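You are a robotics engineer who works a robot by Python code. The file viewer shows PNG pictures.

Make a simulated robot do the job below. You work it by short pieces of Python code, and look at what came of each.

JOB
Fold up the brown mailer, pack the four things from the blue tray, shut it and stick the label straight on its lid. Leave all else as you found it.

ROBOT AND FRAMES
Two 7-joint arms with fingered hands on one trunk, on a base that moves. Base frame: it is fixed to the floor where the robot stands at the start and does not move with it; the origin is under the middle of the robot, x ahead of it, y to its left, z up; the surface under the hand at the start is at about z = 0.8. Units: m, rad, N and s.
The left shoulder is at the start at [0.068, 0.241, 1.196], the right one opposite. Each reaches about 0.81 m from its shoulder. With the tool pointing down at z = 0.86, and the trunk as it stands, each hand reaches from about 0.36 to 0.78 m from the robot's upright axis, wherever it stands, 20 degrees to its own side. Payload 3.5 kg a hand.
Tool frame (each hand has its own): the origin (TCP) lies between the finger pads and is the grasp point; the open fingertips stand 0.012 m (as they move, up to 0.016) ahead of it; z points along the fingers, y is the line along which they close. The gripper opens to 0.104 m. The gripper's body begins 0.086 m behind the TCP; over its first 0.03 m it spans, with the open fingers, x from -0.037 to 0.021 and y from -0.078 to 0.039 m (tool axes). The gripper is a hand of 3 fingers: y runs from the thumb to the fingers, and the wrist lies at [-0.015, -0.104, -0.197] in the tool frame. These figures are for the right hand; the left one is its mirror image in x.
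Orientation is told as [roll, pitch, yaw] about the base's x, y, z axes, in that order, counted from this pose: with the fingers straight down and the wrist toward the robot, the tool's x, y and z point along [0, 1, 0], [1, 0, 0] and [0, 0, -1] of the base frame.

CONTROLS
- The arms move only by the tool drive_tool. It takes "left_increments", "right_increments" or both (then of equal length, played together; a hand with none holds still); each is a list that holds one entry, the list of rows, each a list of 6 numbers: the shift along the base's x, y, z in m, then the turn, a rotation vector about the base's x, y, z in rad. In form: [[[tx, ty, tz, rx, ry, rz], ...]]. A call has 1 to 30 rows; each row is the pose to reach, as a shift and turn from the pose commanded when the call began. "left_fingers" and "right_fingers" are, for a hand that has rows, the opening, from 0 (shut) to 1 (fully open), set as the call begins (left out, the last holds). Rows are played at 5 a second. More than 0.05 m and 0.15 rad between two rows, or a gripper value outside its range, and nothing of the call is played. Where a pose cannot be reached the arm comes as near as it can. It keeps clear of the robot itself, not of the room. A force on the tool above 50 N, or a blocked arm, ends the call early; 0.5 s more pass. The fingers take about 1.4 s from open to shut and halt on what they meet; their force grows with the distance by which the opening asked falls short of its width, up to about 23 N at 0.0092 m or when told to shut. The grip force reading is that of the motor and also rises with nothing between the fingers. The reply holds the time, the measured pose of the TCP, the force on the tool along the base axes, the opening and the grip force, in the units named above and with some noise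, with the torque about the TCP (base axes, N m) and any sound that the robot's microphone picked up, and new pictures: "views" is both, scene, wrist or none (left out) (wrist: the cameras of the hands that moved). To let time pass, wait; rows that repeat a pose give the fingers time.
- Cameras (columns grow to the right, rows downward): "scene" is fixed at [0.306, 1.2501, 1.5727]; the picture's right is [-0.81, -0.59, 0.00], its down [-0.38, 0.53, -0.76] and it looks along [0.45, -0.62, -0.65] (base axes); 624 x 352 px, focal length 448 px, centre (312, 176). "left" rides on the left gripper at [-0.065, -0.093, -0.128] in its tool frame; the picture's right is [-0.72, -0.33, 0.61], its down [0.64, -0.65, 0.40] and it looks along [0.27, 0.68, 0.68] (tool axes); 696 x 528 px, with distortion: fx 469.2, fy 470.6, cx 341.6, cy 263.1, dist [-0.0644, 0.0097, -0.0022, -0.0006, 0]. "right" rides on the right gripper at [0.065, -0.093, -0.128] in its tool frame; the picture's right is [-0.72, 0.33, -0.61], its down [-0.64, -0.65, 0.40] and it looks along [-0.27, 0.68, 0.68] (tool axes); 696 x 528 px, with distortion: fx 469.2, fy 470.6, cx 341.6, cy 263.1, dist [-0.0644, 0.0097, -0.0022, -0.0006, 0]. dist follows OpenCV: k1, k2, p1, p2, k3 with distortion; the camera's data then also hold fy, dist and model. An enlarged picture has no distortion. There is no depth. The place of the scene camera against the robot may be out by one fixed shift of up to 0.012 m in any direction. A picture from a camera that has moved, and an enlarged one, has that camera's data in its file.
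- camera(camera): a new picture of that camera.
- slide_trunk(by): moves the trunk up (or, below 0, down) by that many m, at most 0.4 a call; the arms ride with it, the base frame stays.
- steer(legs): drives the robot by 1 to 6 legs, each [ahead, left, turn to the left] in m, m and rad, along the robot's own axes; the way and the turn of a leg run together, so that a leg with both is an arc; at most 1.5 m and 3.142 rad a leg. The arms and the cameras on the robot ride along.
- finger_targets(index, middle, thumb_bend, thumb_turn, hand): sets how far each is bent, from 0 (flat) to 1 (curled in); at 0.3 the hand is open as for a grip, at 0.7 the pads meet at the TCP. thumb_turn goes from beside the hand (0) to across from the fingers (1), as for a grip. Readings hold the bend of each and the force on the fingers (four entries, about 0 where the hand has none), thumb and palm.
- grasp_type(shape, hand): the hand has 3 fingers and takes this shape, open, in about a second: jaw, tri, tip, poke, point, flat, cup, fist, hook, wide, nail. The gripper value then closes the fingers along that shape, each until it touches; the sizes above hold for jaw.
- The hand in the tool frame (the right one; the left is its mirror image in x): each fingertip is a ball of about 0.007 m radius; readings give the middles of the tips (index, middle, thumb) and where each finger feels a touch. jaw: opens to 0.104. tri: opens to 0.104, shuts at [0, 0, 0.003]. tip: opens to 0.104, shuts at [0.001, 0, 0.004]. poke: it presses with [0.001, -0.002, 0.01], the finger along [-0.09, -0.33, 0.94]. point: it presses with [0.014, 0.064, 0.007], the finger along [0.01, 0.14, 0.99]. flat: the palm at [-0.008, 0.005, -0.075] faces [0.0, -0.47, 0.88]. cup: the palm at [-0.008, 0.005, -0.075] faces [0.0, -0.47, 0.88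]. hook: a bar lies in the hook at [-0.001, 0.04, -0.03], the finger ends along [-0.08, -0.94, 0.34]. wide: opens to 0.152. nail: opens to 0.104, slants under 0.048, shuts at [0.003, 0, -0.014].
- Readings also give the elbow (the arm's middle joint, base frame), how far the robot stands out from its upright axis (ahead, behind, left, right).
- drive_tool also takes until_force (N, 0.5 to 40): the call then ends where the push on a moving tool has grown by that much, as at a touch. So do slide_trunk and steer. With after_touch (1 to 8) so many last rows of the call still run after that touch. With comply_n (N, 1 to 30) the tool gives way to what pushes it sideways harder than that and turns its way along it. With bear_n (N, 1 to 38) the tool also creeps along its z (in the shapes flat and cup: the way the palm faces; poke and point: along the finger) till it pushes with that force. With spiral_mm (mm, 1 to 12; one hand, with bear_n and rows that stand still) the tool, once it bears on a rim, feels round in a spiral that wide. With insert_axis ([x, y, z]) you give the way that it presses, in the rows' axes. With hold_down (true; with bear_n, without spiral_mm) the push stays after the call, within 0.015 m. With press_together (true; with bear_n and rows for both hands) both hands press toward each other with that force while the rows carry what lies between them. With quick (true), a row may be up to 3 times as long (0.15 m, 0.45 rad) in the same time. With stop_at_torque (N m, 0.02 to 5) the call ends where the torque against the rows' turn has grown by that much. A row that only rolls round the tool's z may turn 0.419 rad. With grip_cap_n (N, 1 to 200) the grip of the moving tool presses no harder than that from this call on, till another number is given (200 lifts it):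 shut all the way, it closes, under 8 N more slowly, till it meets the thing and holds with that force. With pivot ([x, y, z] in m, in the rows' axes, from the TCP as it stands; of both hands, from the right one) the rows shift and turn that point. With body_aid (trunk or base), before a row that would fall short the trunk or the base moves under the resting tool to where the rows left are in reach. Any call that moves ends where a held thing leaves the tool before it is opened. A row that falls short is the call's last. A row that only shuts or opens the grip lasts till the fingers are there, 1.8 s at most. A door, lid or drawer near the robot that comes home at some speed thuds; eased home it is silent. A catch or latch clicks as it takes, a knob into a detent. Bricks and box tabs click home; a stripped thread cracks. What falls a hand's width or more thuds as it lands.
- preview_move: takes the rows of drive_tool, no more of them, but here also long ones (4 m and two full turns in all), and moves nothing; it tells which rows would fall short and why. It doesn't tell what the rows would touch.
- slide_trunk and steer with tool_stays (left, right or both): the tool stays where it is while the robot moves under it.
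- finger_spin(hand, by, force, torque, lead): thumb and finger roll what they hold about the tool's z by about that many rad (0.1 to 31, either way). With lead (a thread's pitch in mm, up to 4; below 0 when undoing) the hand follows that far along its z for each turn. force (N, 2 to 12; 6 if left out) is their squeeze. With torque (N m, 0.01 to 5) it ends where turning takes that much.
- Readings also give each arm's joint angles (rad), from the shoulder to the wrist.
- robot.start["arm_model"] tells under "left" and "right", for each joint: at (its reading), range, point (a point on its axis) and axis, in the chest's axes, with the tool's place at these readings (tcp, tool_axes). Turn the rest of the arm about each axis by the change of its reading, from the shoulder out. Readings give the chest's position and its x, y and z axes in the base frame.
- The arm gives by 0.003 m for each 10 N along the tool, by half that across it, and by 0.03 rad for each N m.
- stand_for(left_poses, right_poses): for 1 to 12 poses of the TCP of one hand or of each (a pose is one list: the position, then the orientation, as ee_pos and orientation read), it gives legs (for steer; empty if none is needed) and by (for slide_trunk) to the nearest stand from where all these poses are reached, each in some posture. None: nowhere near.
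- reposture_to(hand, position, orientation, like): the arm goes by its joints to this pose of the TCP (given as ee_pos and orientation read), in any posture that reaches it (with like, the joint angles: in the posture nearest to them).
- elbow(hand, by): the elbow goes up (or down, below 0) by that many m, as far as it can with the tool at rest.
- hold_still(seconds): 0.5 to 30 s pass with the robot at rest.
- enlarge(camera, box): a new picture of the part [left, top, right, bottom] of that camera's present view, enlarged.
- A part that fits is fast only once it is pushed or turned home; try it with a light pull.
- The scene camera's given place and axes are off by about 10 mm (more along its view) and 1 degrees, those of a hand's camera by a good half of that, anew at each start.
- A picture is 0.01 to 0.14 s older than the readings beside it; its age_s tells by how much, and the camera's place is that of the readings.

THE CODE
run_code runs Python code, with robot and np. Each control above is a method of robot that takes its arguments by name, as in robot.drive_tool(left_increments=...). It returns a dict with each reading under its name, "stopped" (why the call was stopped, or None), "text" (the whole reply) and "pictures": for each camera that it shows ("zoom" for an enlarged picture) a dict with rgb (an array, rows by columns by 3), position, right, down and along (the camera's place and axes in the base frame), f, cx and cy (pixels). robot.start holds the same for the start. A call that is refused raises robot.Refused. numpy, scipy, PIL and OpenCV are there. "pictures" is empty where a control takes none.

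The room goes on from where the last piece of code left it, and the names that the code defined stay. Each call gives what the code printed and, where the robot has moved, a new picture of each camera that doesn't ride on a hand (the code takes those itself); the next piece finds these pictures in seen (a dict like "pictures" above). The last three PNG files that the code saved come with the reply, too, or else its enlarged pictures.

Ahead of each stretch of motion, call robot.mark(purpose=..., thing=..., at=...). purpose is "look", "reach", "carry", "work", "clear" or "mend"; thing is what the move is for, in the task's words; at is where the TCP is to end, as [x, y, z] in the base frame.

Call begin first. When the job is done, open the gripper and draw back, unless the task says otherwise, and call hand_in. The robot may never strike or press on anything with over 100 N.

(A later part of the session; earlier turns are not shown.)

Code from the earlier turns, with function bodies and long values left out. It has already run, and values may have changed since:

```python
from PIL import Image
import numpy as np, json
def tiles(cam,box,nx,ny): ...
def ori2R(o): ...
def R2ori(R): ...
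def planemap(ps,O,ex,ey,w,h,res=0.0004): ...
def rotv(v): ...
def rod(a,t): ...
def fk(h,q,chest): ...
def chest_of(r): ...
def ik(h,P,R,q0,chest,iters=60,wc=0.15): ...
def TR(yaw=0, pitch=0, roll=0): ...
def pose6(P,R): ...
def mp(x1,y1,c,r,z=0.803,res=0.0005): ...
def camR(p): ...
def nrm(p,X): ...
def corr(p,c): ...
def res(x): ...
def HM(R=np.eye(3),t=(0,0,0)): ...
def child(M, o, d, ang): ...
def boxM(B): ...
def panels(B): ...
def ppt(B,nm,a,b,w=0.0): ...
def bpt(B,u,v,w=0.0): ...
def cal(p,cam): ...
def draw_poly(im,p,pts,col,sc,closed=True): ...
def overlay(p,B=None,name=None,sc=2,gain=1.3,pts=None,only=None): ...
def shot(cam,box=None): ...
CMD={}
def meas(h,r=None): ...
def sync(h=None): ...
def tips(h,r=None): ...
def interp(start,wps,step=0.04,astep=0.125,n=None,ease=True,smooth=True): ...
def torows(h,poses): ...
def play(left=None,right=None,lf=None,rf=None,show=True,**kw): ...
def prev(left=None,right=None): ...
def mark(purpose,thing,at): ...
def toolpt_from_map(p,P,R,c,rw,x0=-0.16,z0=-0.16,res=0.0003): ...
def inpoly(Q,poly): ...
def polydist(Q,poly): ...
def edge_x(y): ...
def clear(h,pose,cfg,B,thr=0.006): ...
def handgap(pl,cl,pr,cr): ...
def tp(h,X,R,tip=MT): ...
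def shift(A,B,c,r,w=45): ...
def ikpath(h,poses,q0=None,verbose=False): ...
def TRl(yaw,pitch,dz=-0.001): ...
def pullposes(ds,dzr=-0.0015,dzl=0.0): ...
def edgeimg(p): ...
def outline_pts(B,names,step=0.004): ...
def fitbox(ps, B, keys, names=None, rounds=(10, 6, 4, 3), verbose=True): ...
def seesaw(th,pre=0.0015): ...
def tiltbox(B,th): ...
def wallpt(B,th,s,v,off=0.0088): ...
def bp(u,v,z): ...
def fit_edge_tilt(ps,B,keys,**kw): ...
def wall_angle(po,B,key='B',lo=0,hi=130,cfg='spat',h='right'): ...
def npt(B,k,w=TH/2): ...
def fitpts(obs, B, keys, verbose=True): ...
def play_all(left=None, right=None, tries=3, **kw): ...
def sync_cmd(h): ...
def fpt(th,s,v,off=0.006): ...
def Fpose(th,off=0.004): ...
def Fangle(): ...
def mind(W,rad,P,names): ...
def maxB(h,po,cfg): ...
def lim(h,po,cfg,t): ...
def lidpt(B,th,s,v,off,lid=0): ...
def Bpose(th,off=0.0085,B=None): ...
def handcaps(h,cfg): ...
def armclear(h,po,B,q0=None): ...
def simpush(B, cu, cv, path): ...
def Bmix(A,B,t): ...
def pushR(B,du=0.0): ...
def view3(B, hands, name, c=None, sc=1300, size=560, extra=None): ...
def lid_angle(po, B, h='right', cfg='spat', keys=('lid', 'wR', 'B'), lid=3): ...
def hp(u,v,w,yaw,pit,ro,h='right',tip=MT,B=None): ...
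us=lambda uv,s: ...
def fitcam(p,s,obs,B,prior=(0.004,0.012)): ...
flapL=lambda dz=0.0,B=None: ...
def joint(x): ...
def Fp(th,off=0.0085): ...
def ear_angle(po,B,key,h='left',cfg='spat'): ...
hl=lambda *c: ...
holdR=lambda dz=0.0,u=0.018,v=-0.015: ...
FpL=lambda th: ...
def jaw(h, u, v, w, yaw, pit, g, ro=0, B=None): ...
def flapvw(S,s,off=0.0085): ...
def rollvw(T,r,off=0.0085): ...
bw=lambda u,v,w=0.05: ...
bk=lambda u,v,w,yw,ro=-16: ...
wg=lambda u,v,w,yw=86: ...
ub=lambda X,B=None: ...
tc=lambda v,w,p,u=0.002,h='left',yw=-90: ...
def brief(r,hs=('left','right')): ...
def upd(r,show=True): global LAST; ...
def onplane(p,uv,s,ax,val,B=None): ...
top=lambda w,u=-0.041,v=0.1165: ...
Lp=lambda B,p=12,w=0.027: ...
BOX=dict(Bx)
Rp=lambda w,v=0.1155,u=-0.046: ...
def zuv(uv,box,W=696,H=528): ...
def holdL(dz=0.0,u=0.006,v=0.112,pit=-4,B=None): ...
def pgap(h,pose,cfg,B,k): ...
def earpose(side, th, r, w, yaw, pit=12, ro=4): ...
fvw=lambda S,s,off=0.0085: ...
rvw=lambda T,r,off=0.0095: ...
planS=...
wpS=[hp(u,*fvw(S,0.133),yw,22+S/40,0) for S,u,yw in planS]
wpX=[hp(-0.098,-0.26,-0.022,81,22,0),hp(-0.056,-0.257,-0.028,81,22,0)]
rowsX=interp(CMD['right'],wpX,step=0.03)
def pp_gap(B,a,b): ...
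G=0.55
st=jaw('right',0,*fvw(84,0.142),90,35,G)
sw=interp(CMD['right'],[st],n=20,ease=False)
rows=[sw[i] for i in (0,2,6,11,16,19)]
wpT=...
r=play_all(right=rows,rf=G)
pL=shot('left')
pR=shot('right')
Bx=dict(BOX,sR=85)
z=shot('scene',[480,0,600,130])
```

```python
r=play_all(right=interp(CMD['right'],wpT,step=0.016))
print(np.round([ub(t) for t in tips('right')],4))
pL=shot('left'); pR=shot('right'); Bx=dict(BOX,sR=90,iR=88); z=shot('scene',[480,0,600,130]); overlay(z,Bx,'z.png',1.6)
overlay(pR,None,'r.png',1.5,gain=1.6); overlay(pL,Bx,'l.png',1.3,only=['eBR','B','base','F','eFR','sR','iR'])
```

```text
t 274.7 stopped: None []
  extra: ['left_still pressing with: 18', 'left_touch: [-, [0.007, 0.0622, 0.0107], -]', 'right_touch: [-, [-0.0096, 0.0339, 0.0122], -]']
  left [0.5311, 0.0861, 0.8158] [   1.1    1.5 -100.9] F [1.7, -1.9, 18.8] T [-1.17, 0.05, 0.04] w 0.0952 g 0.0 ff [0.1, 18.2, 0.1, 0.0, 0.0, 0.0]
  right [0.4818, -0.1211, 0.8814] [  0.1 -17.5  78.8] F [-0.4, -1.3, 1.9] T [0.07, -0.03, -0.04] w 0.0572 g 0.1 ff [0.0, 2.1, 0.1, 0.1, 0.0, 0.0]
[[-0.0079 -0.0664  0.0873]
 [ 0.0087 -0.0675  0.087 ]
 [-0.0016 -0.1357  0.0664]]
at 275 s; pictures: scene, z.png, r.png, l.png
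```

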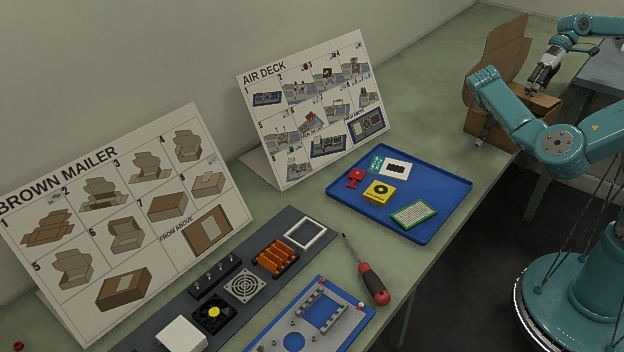

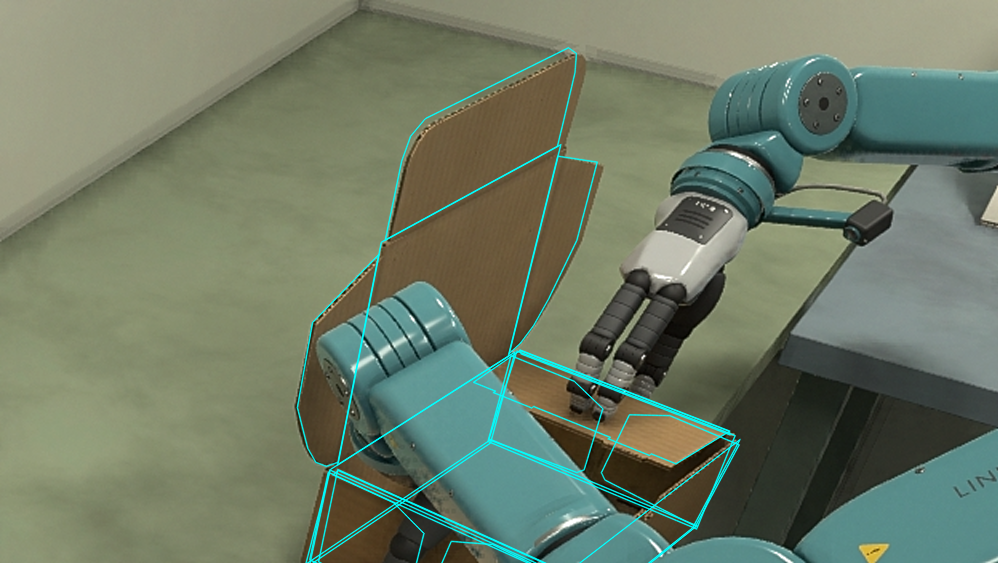

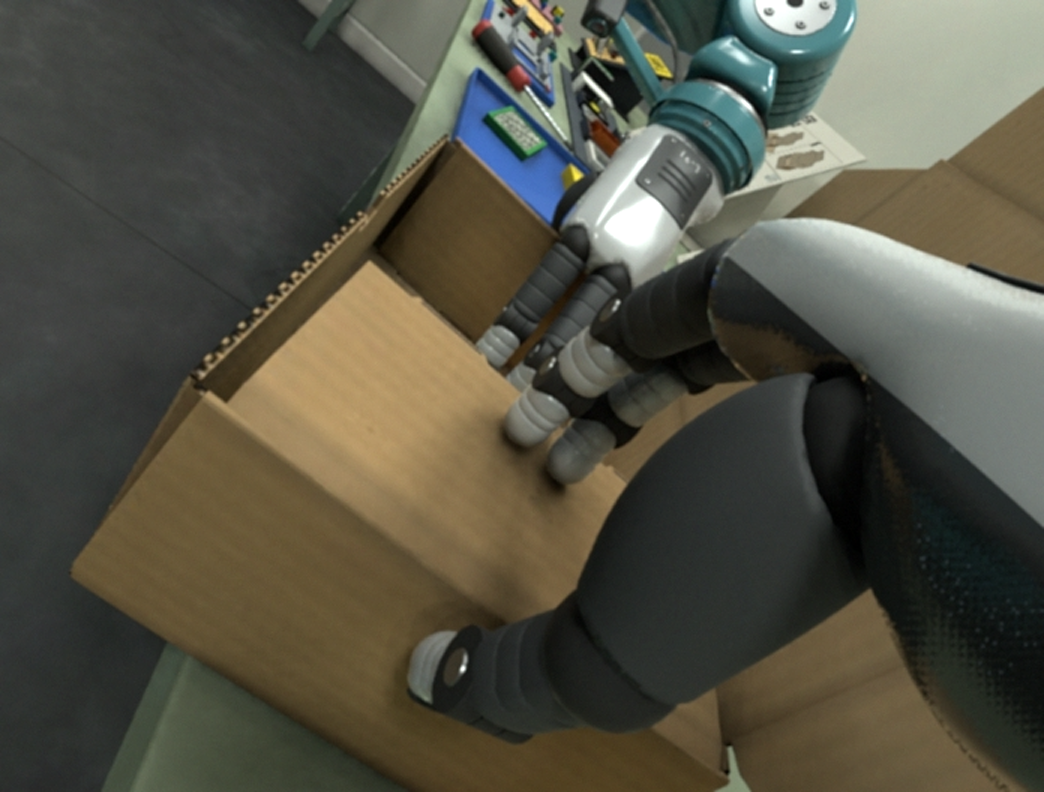

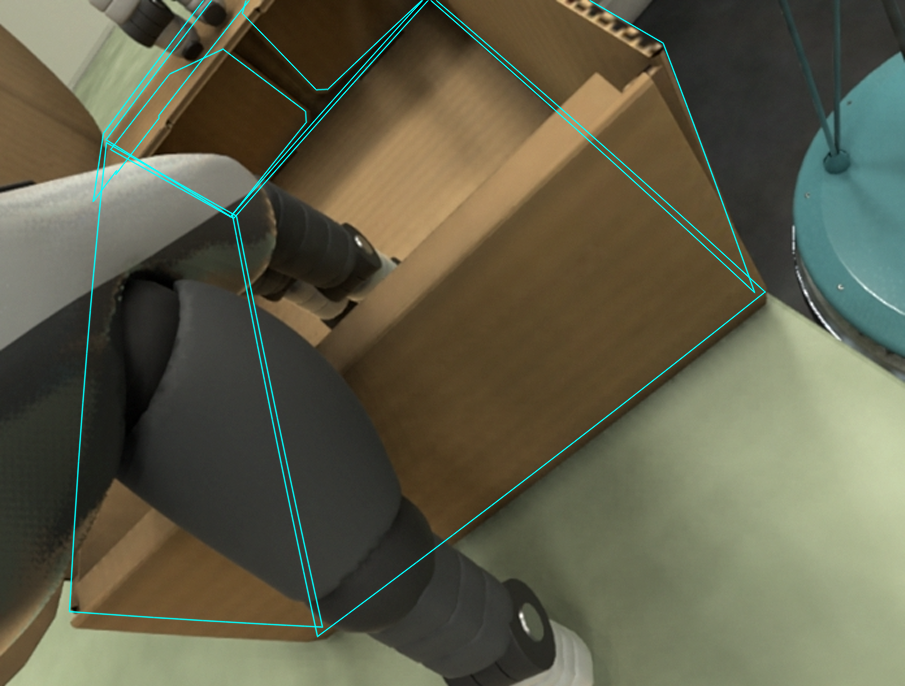

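```python
G=0.47
wp=[jaw('right',0,*rvw(T,r_),90,p,G) for T,r_,p in ((100,0.053,14),(112,0.052,11),(125,0.051,8),(134,0.052,6))]
for po in wp: print(np.round(ub(po[0]+po[1]@[0,-0.008-0.052*G,0.0025]),4),end=' ')
r=play(right=interp(CMD['right'],wp,step=0.009),rf=G,until_force=7)
print(np.round([ub(t) for t in tips('right')],4))
pL=shot('left'); pR=shot('right'); Bx=dict(BOX,sR=90,iR=134); z=shot('scene',[480,0,600,130]); overlay(z,Bx,'z.png',1.6)
overlay(pR,None,'r.png',1.5,gain=1.6); overlay(pL,Bx,'l.png',1.3,only=['eBR','B','base','F','eFR','sR','iR'])
```

```text
[-0.0025 -0.128   0.063 ] [-0.0025 -0.1303  0.0553] [-0.0025 -0.1349  0.0475] [-0.0025 -0.138   0.0418] t 278.1 stopped: stopped in row 2 (right hand): the force on the tool changed by as much as was asked; the commanded pose now lies on the row's line, as far along as the tool got []
  extra: ['left_still pressing with: 18', 'left_touch: [-, [0.0072, 0.0592, 0.0103], -]', 'right_touch: [[0.0103, 0.0235, 0.0113], [-0.0101, 0.0244, 0.0102], [0.0004, -0.0208, 0.0041]]', "stopped in row 2 (right hand): the force on the tool changed by as much as was asked; the commanded pose now lies on the row's line, as far along as the tool got"]
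  left [0.5326, 0.0872, 0.8165] [   1.     1.5 -101. ] F [0.2, -0.2, 19.4] T [-1.13, 0.06, 0.0] w 0.0941 g 0.0 ff [0.1, 19.8, 0.0, 0.0, 0.1, 0.0]
  right [0.4837, -0.1196, 0.8755] [ -0.2 -15.   78.9] F [-1.5, -4.1, 1.0] T [0.02, -0.05, -0.02] w 0.0396 g 7.6 ff [1.5, 0.9, 0.0, 0.0, 5.3, 0.0]
[[-0.0064 -0.0764  0.0777]
 [ 0.0102 -0.074   0.0779]
 [-0.0001 -0.1256  0.065 ]]
at 278 s; pictures: scene, z.png, r.png, l.png
```

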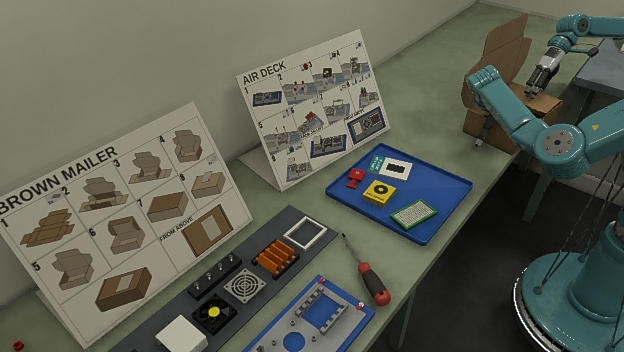

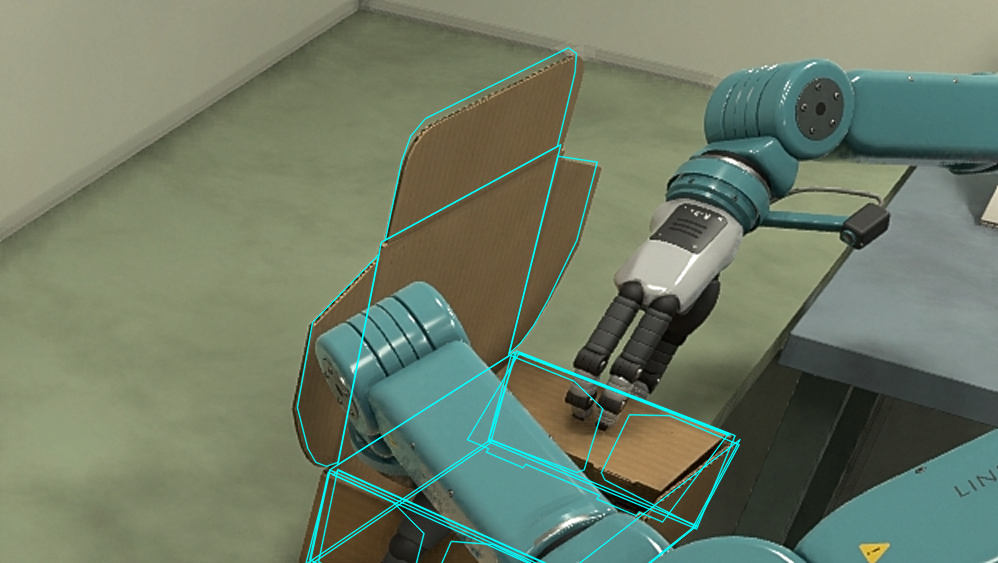

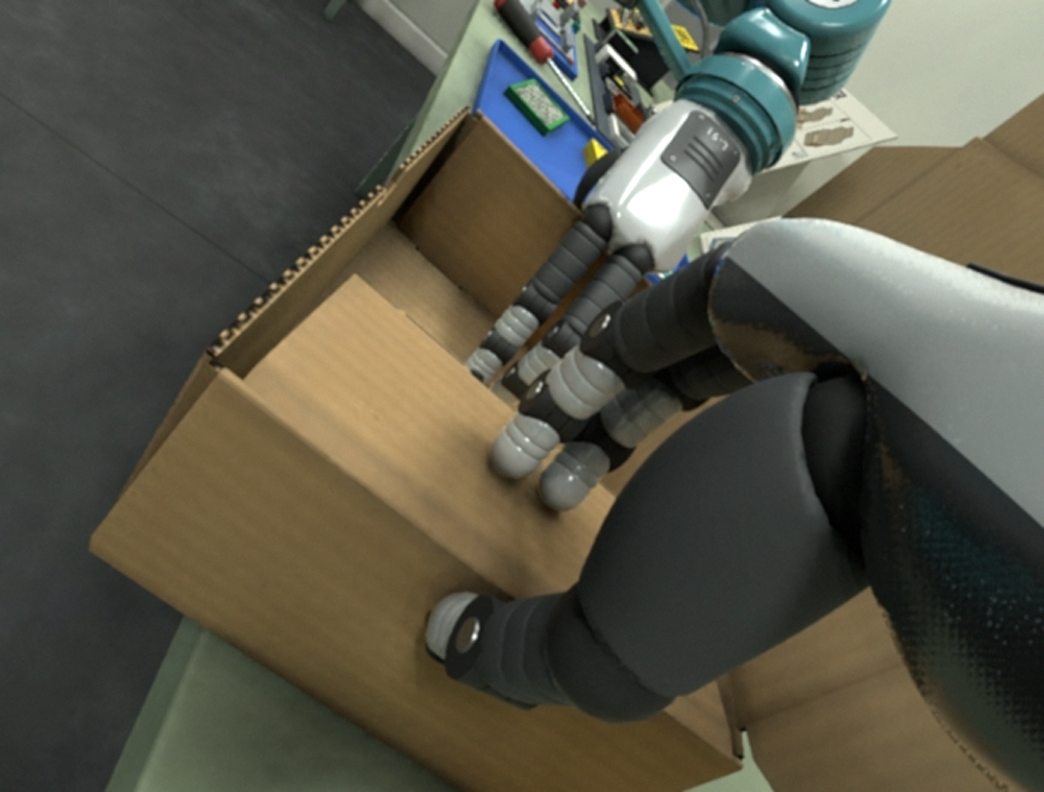

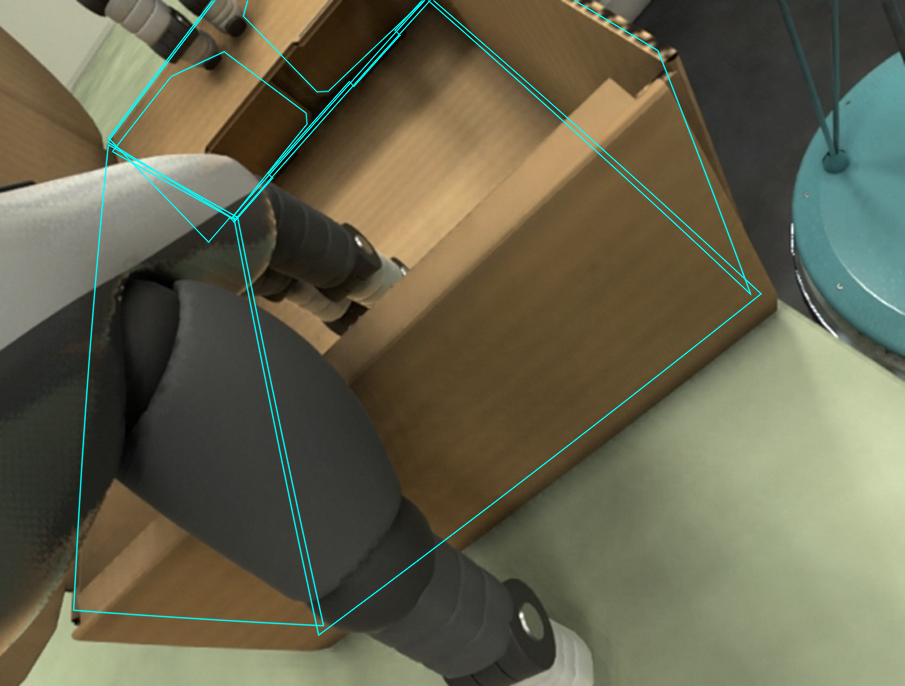

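```python
Bx=fitpts([(pR,1.5,{'cFR':(91,547),'sRf':(224,371),'FtR':(212,355),'FtL':(471,111),'iRf':(355,275),'sRb':(742,765)}),(pL,1.3,{'sLf':(662,80),'cFL':(776,304),'cBL':(328,646),'sLb':(74,636),'FtL':(672,52)})],dict(BOX,sR=90,iR=110),['x','y','yaw','F','sR','iR'])
print(np.round([ub(t,Bx) for t in tips('right')],4),np.round(ub(CMD['right'][0],Bx),4),np.round(ub(meas('right')[0],Bx),4))
overlay(z,Bx,'z.png',1.6)
```

```text
{'x': 0.5035, 'y': -0.0167, 'yaw': -11.0745, 'F': 85.9575, 'sR': 87.09, 'iR': 103.1249}
  res {'cFR': 4.0, 'sRf': 0.1, 'FtR': 1.9, 'FtL': 1.5, 'iRf': 0.6, 'sRb': 1.0, 'sLf': 0.8, 'cFL': 1.3, 'cBL': 1.8, 'sLb': 1.3}
[[-0.0057 -0.0809  0.0777]
 [ 0.0109 -0.0785  0.0779]
 [ 0.0005 -0.1301  0.065 ]] [ 0.0003 -0.1048  0.0745] [ 0.0003 -0.1048  0.0745]
at 278 s; pictures: z.png
```

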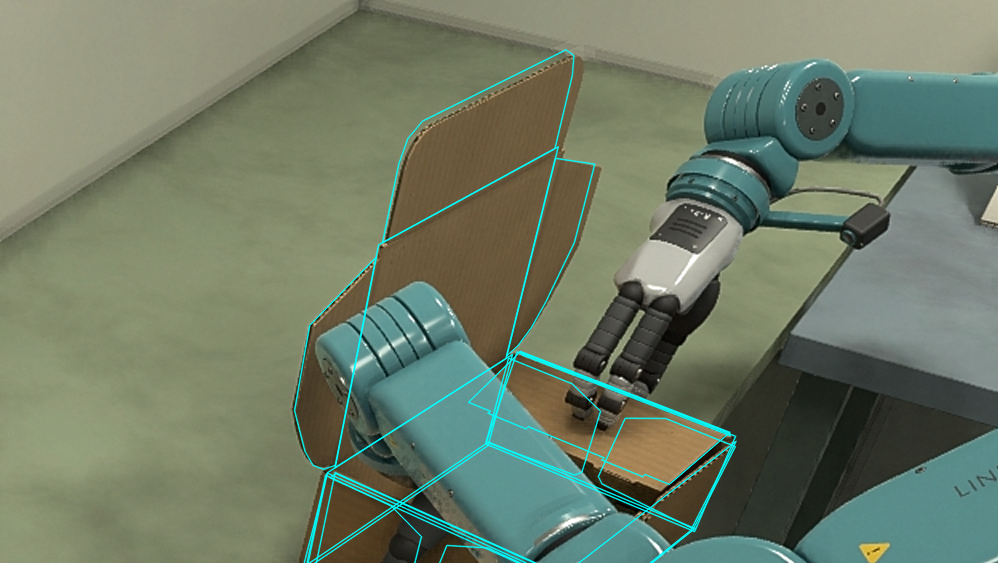

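```python
BOX.update(x=0.5035,y=-0.0175,yaw=-11.1,F=85.5,sR=89,iR=105)
tR=lambda v,w,p,u=0.001:(bpt(BOX,u,v,w),TR(90+BOX['yaw'],p,0))
rows=[tR(-0.1075,0.070,14),tR(-0.1085,0.063,12),tR(-0.109,0.055,9),tR(-0.109,0.047,6),tR(-0.109,0.040,3)]
r=play(right=rows,until_force=9)
print(np.round([ub(t) for t in tips('right')],4))
pL=shot('left'); pR=shot('right'); Bx=dict(BOX,sR=90,iR=145); z=shot('scene',[480,0,600,130]); overlay(z,Bx,'z.png',1.6)
overlay(pR,None,'r.png',1.5,gain=1.6); overlay(pL,Bx,'l.png',1.3,only=['eBR','B','base','F','eFR','sR','iR'])
```

```text
t 282.3 stopped: None []
  extra: ['left_still pressing with: 18', 'left_touch: [-, [0.0075, 0.0612, 0.011], -]', 'right_touch: [[0.0062, 0.0297, 0.0067], [-0.0128, 0.0315, 0.0102], -]']
  left [0.5327, 0.0887, 0.8158] [   0.9    1.8 -101.1] F [0.1, 5.3, 19.0] T [-1.08, 0.1, 0.02] w 0.0951 g 0.1 ff [0.0, 19.1, 0.1, 0.1, 0.0, 0.1]
  right [0.4829, -0.121, 0.8427] [ 0.2 -3.8 79. ] F [0.2, 1.0, 1.7] T [0.05, -0.05, 0.05] w 0.0509 g 0.1 ff [0.9, 1.6, 0.0, 0.1, 0.0, 0.0]
[[-0.0065 -0.071   0.0406]
 [ 0.0101 -0.0709  0.0399]
 [-0.0005 -0.1385  0.0366]]
at 283 s; pictures: scene, z.png, r.png, l.png
```

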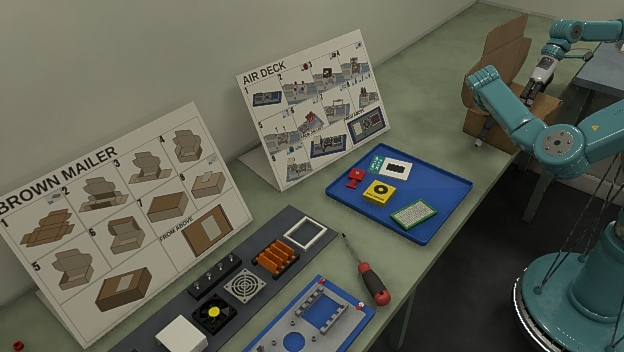

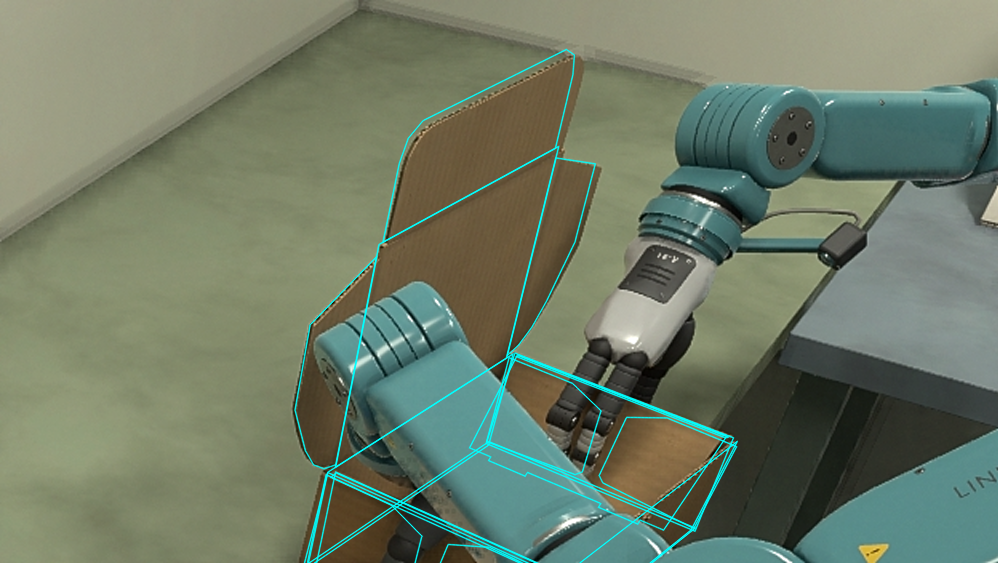

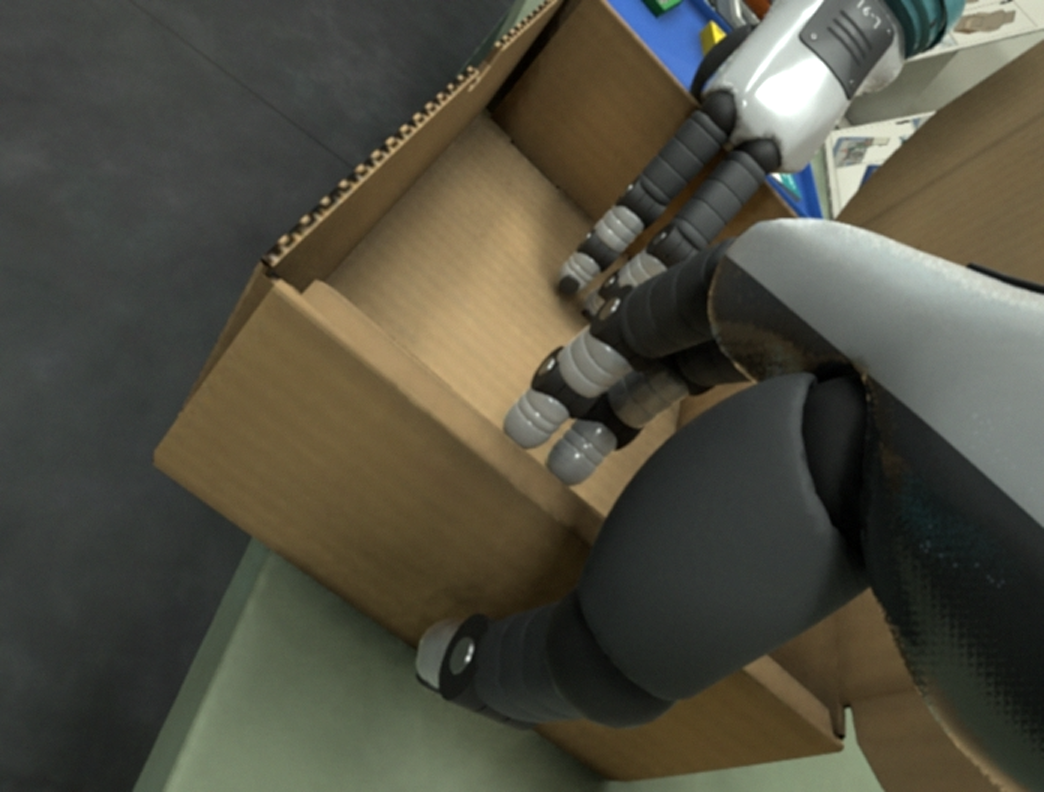

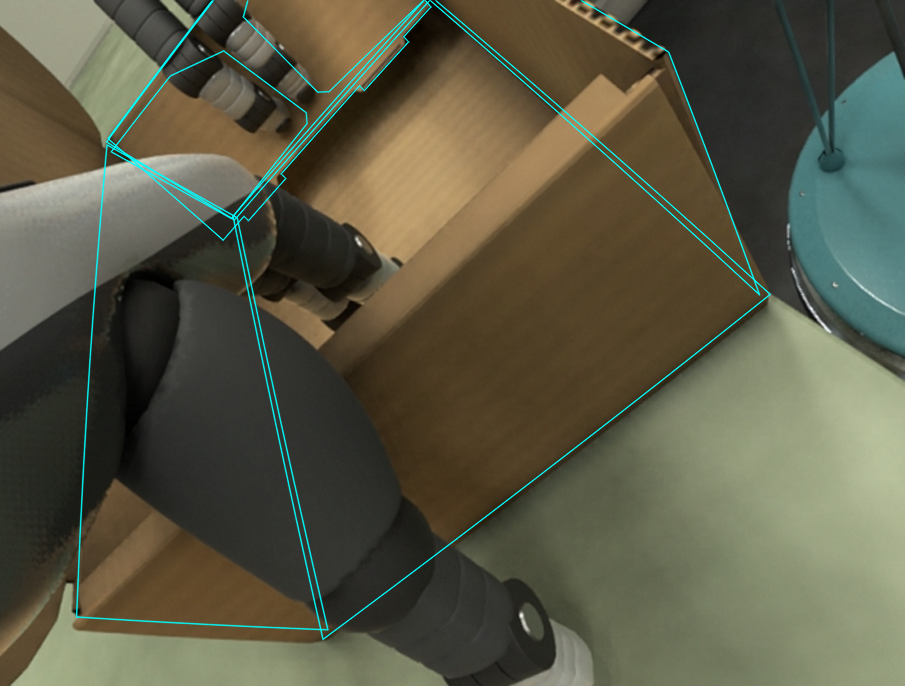

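```python
Bx=fitpts([(pR,1.5,{'cFR':(157,457),'sRf':(279,280),'FtR':(265,262),'sRb':(840,746)}),(pL,1.3,{'sLf':(655,76),'cFL':(769,298),'cBL':(325,638),'sLb':(75,625),'FtL':(666,50)})],dict(BOX,sR=90,iR=140),['x','y','yaw','F','sR'])
BOX.update(Bx)
rows=[tR(-0.1125,0.037,2),tR(-0.116,0.034,1),tR(-0.119,0.031,0),tR(-0.1200,0.028,0),tR(-0.1200,0.026,0),tR(-0.1200,0.026,0)]
mark('work','brown mailer: press the right inner wall out against the ears',rows[-1][0])
r=play_all(right=rows,rf=0.0,grip_cap_n=10)
print(np.round([ub(t) for t in tips('right')],4))
pL=shot('left'); pR=shot('right'); Bx=dict(BOX,sR=90,iR=180); z=shot('left',[150,0,400,190]); overlay(z,None,'z.png',1.6,gain=1.8)
overlay(pR,Bx,'r.png',1.5,gain=1.6,only=['sR','F']); overlay(pL,Bx,'l.png',1.3,only=['B','base','F','sR','iR'])
```

```text
{'x': 0.5037, 'y': -0.0169, 'yaw': -11.2904, 'F': 85.1133, 'sR': 88.1146}
  res {'cFR': 1.7, 'sRf': 0.8, 'FtR': 0.3, 'sRb': 0.6, 'sLf': 0.7, 'cFL': 0.9, 'cBL': 1.2, 'sLb': 0.7, 'FtL': 1.1}
t 284.4 stopped: None []
  extra: ['left_still pressing with: 18', 'left_touch: [-, [0.0071, 0.0615, 0.0108], -]', 'right_touch: [[0.0058, 0.0278, 0.0068], [-0.0109, 0.0285, 0.0074], [0.001, -0.0079, 0.0044]]']
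  left [0.5325, 0.089, 0.8158] [   1.     2.  -101.1] F [-0.3, 6.0, 17.4] T [-1.02, 0.06, 0.02] w 0.0952 g 0.0 ff [0.1, 17.3, 0.0, 0.0, 0.0, 0.0]
  right [0.4792, -0.1309, 0.8273] [ 0.2 -0.7 78.8] F [0.2, -0.4, 2.1] T [0.03, -0.01, -0.01] w 0.0334 g 3.7 ff [1.1, 1.0, 0.0, 0.1, 1.0, 0.0]
[[-0.0079 -0.0822  0.0233]
 [ 0.0093 -0.0827  0.0231]
 [-0.0012 -0.1317  0.0221]]
at 285 s; pictures: scene, z.png, r.png, l.png
```

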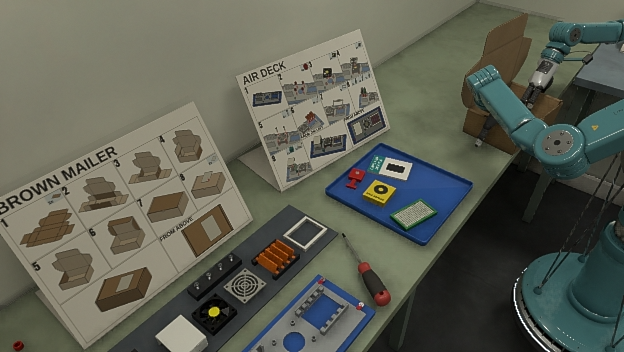

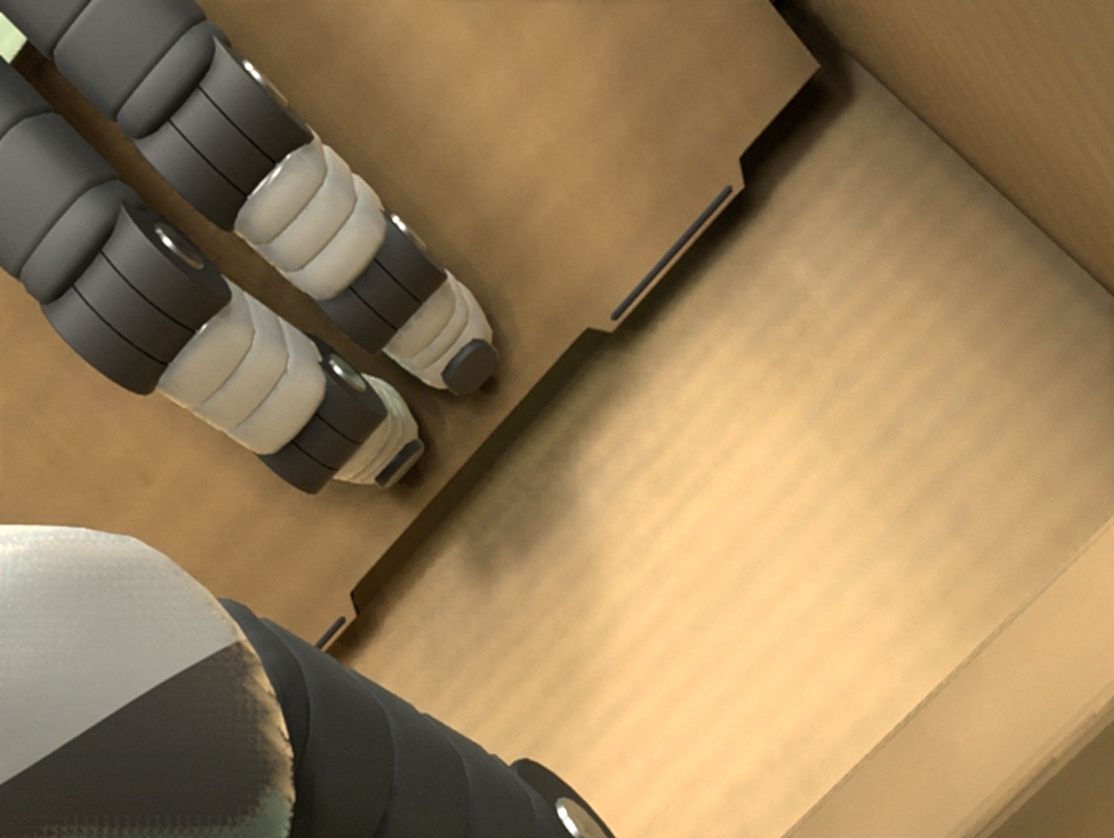

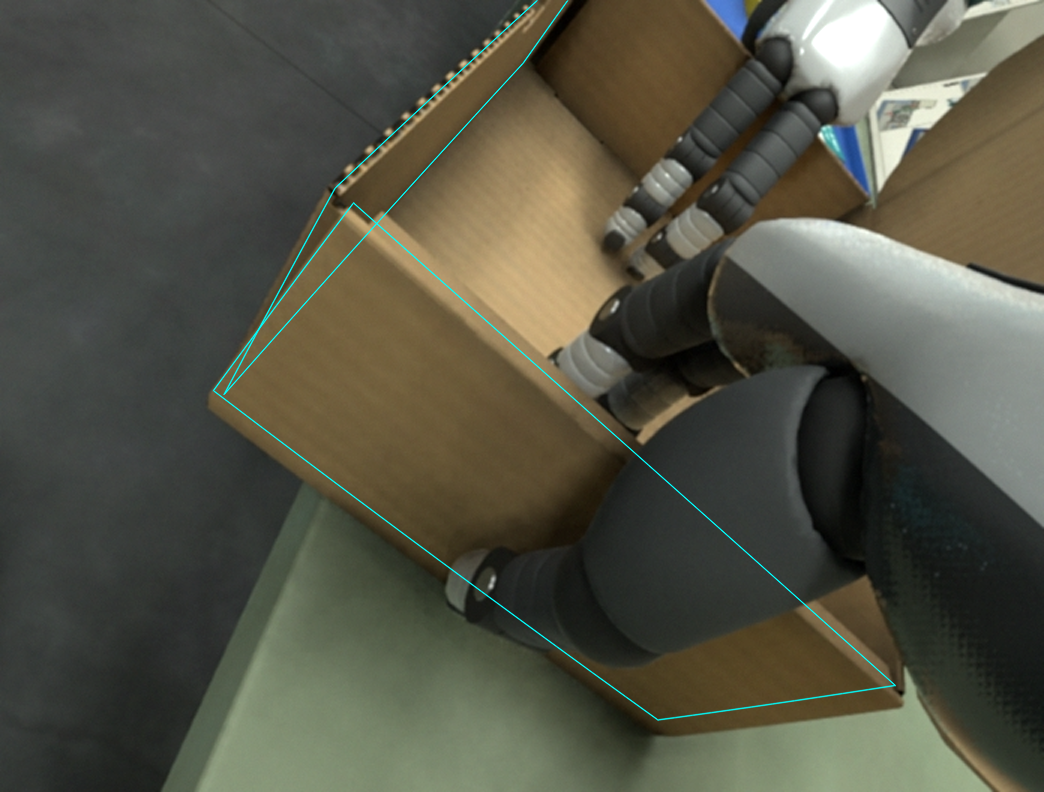

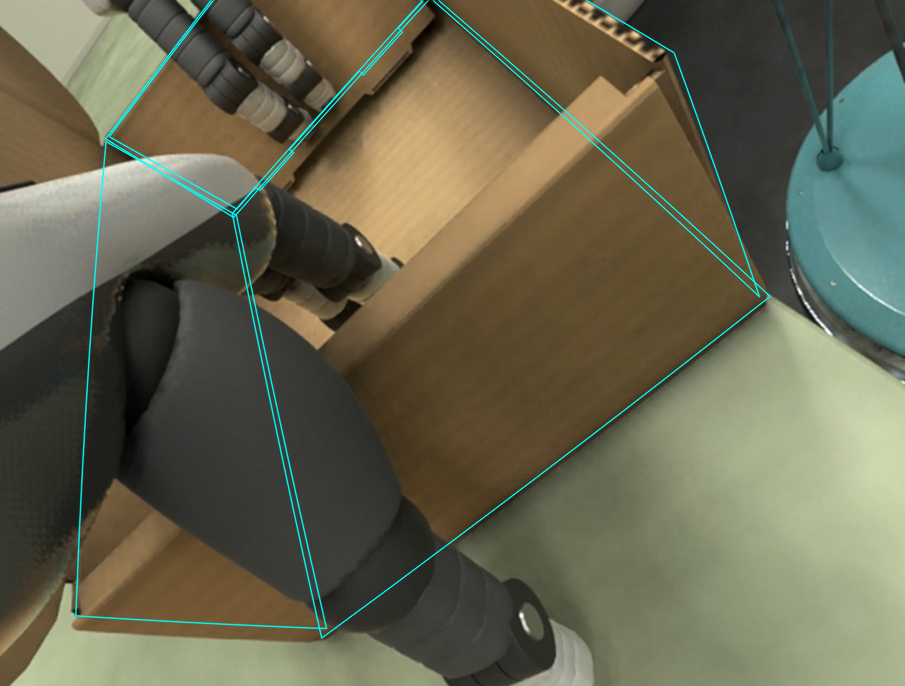

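```python
print(sync_cmd('left'))
Lup=(bpt(BOX,-0.004,0.108,0.108),TR(-90+BOX['yaw']+3,-5,0))
rl=interp(CMD['left'],[holdL(0.02),Lup],step=0.024); print(len(rl),[clear('left',po,1.0,dict(BOX,iR=180),0.008) for po in rl])
mark('work','brown mailer: press the right inner wall out against the ears',CMD['right'][0])
r=play_all(left=rl,right=[CMD['right']],rf=0.0,grip_cap_n=16)
print(np.round([ub(t) for t in tips('right')],4))
pL=shot('left'); pR=shot('right'); Bx=dict(BOX,sR=90,iR=180)
overlay(pR,Bx,'r.png',1.5,gain=1.6,only=['sR','F']); overlay(pL,Bx,'l.png',1.5,only=['B','base','F','sR','iR'])
```

```text
[-0.0012  0.0007 -0.0083]
5 [['base/middle2+ 4', 'TABLE/middle2 7'], [], [], [], []]
t 288.8 stopped: None []
  extra: ['right_touch: [[0.0058, 0.0229, 0.0048], [-0.011, 0.0223, 0.0051], [0.001, -0.0035, 0.0021]]']
  left [0.5211, 0.0898, 0.9084] [ -0.7   4.8 -98.4] F [-0.5, 0.8, 0.0] T [0.0, 0.01, -0.02] w 0.0953 g 0.0 ff [0.0, 0.0, 0.1, 0.1, 0.0, 0.0]
  right [0.482, -0.1331, 0.8283] [ 0.3 -0.5 78.7] F [-0.5, 0.3, -0.3] T [0.03, -0.01, -0.01] w 0.0275 g 15.7 ff [7.3, 3.7, 0.0, 0.0, 11.1, 0.1]
[[-0.0039 -0.0914  0.0242]
 [ 0.013  -0.0897  0.0252]
 [ 0.0015 -0.1274  0.0244]]
at 289 s; pictures: scene, r.png, l.png
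```

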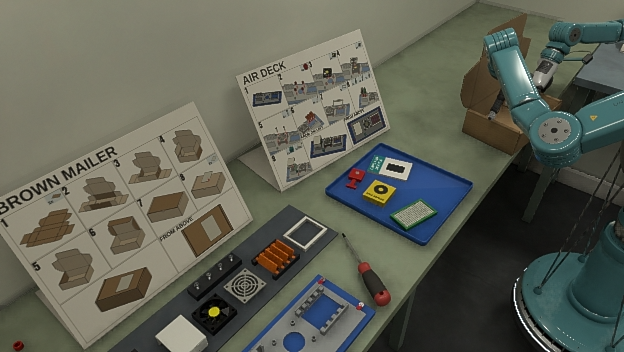

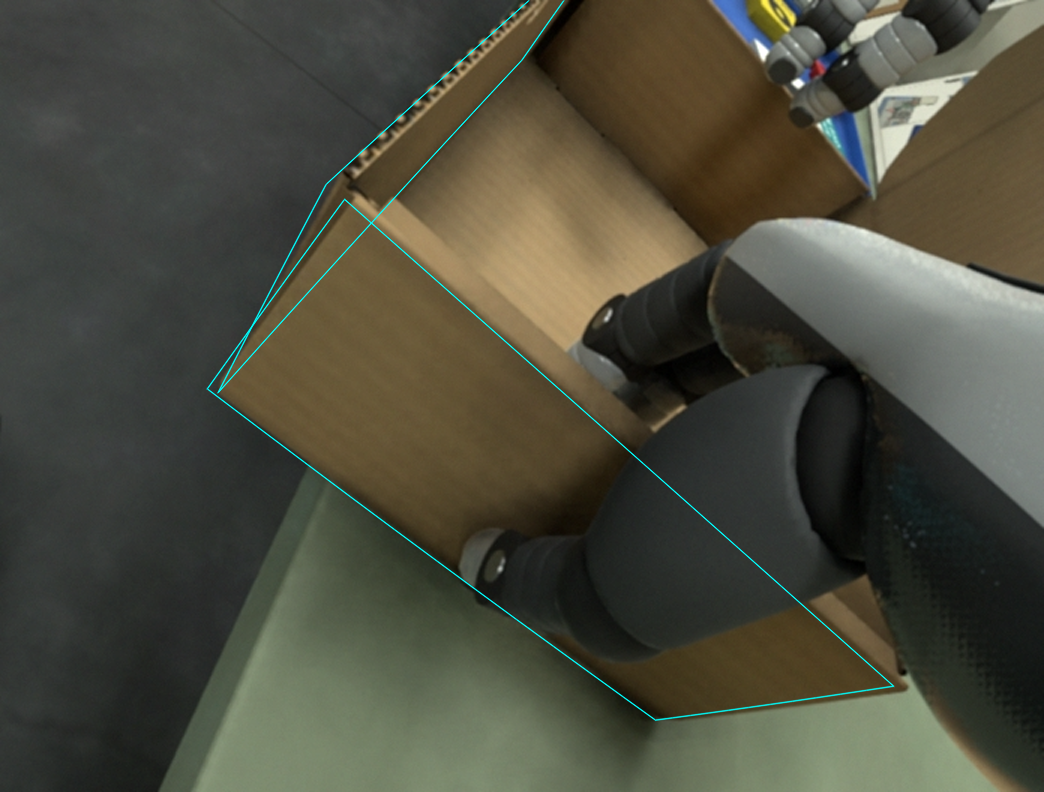

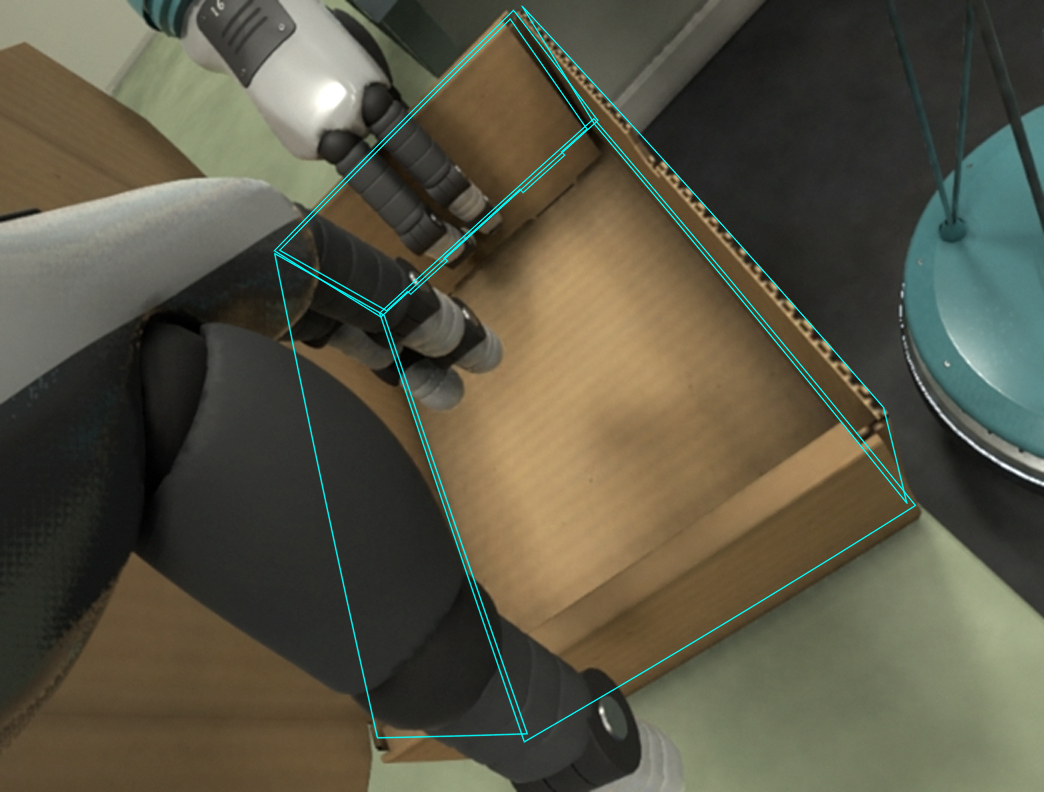

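```python
za=shot('left',[280,70,420,210]); zb=shot('right',[205,95,305,170]); zc=shot('left',[310,0,420,110]); zd=shot('right',[520,375,630,480])
overlay(za,None,'a.png',2,gain=2.0)
im=np.hstack([overlay(zb,None,None,1,gain=2.0)[:520],overlay(zc,None,None,1,gain=2.0)[:520]]); Image.fromarray(im).save('b.png'); overlay(zd,None,'c.png',1,gain=2.0)
```

```text
at 291 s; pictures: a.png, b.png, c.png
```

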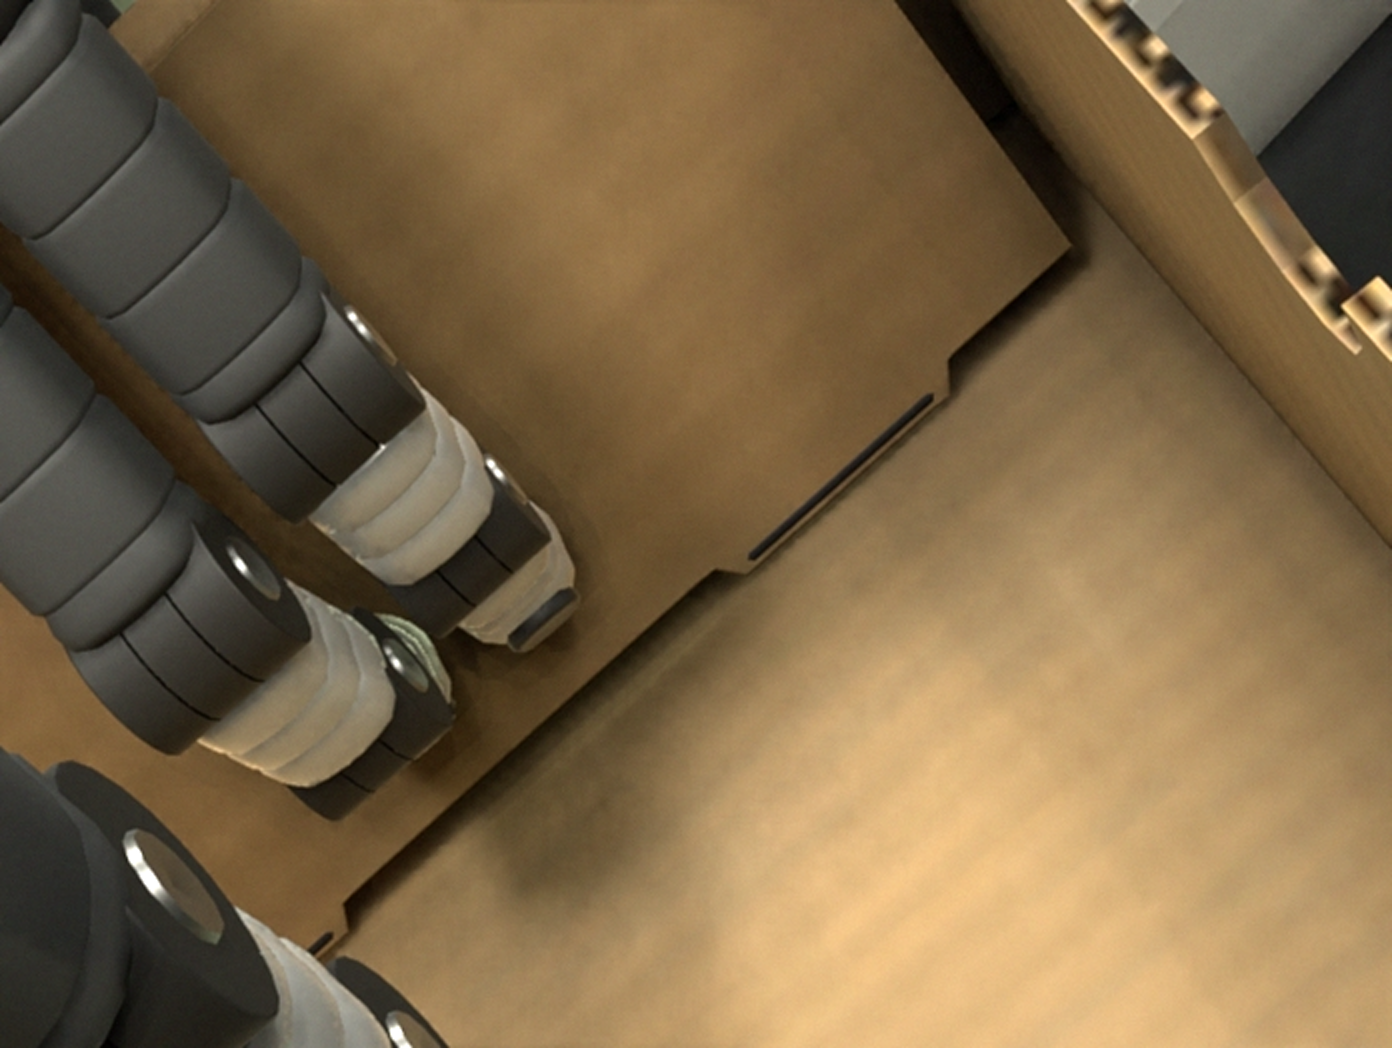

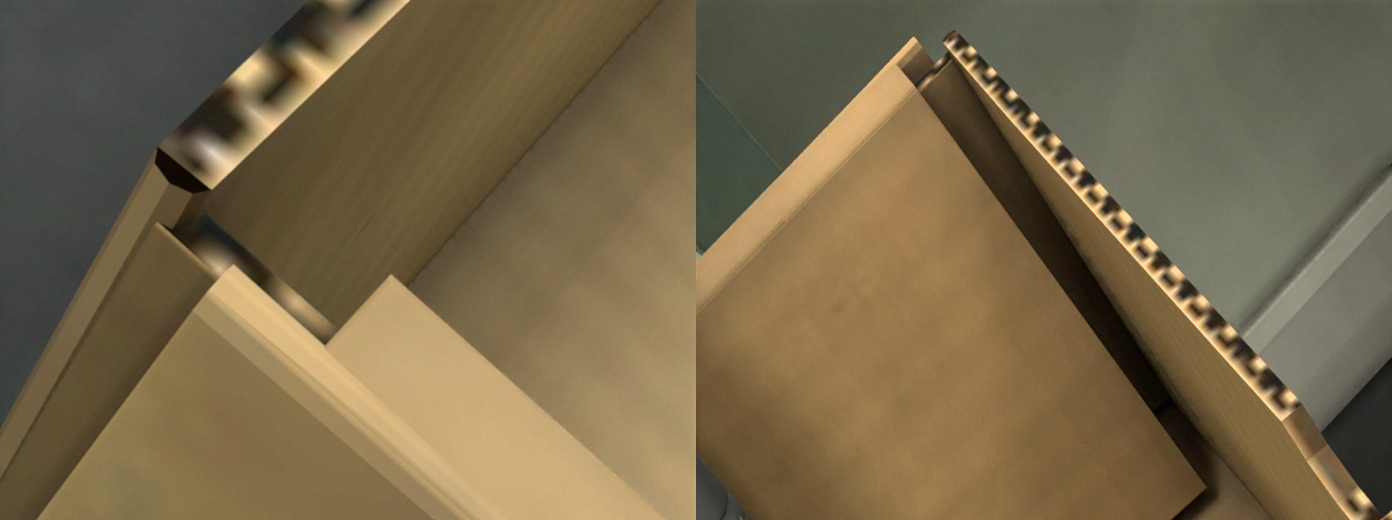

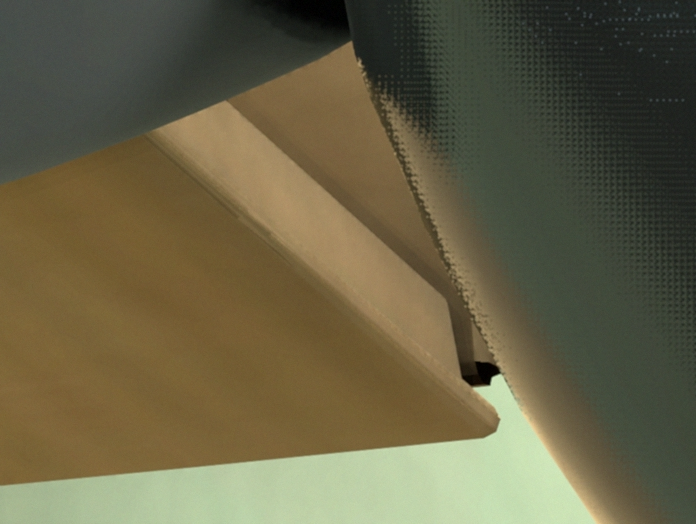

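```python
Bn=dict(BOX,x=0.528,y=-0.016,yaw=1.0,sR=90,iR=180)
Rg=(bpt(Bn,0.004,-0.120,0.0265),TR(90+Bn['yaw']+2,4,0))
Lp=lambda w,v=-0.118,u=-0.046,B=None: jaw('left',u,v,w,-86,-12,0.0,6,B or BOX)
Lg=Lp(0.115,-0.02,-0.052,Bn)
rr=[CMD['right']]*2+interp(CMD['right'],[Rg],n=8); rl=interp(CMD['left'],[Lg],n=10)
print(np.round(Rg[0],4),[handgap(a,0.5,b,0.1)[0] for a,b in zip(rl,rr)],ikpath('left',rl+[Lp(0.08,B=Bn)]),handgap(Lp(0.08,B=Bn),0.0,Rg,0.05))
prev(left=rl+interp(Lg,[Lp(0.1,B=Bn),Lp(0.07,B=Bn)]),right=rr)
```

```text
[ 0.5341 -0.1359  0.8275] [np.float64(0.122), np.float64(0.108), np.float64(0.095), np.float64(0.081), np.float64(0.067), np.float64(0.055), np.float64(0.045), np.float64(0.038), np.float64(0.034), np.float64(0.034)] ('err 0.0000 margin 0.47 elbow z 1.037', array([ 1.26,  0.07, -1.38,  1.63,  1.04, -1.29, -0.05])) (np.float64(0.01), 'middle0', 'thumb0')
every row is in reach
left fingertips at the last pose, as now bent (base frame): [[0.48, -0.185, 0.86], [0.497, -0.185, 0.86], [0.476, -0.071, 0.886]]
right fingertips at the last pose, as now bent (base frame): [[0.526, -0.109, 0.828], [0.543, -0.107, 0.829], [0.534, -0.142, 0.827]]
at 293 s; pictures: scene
```

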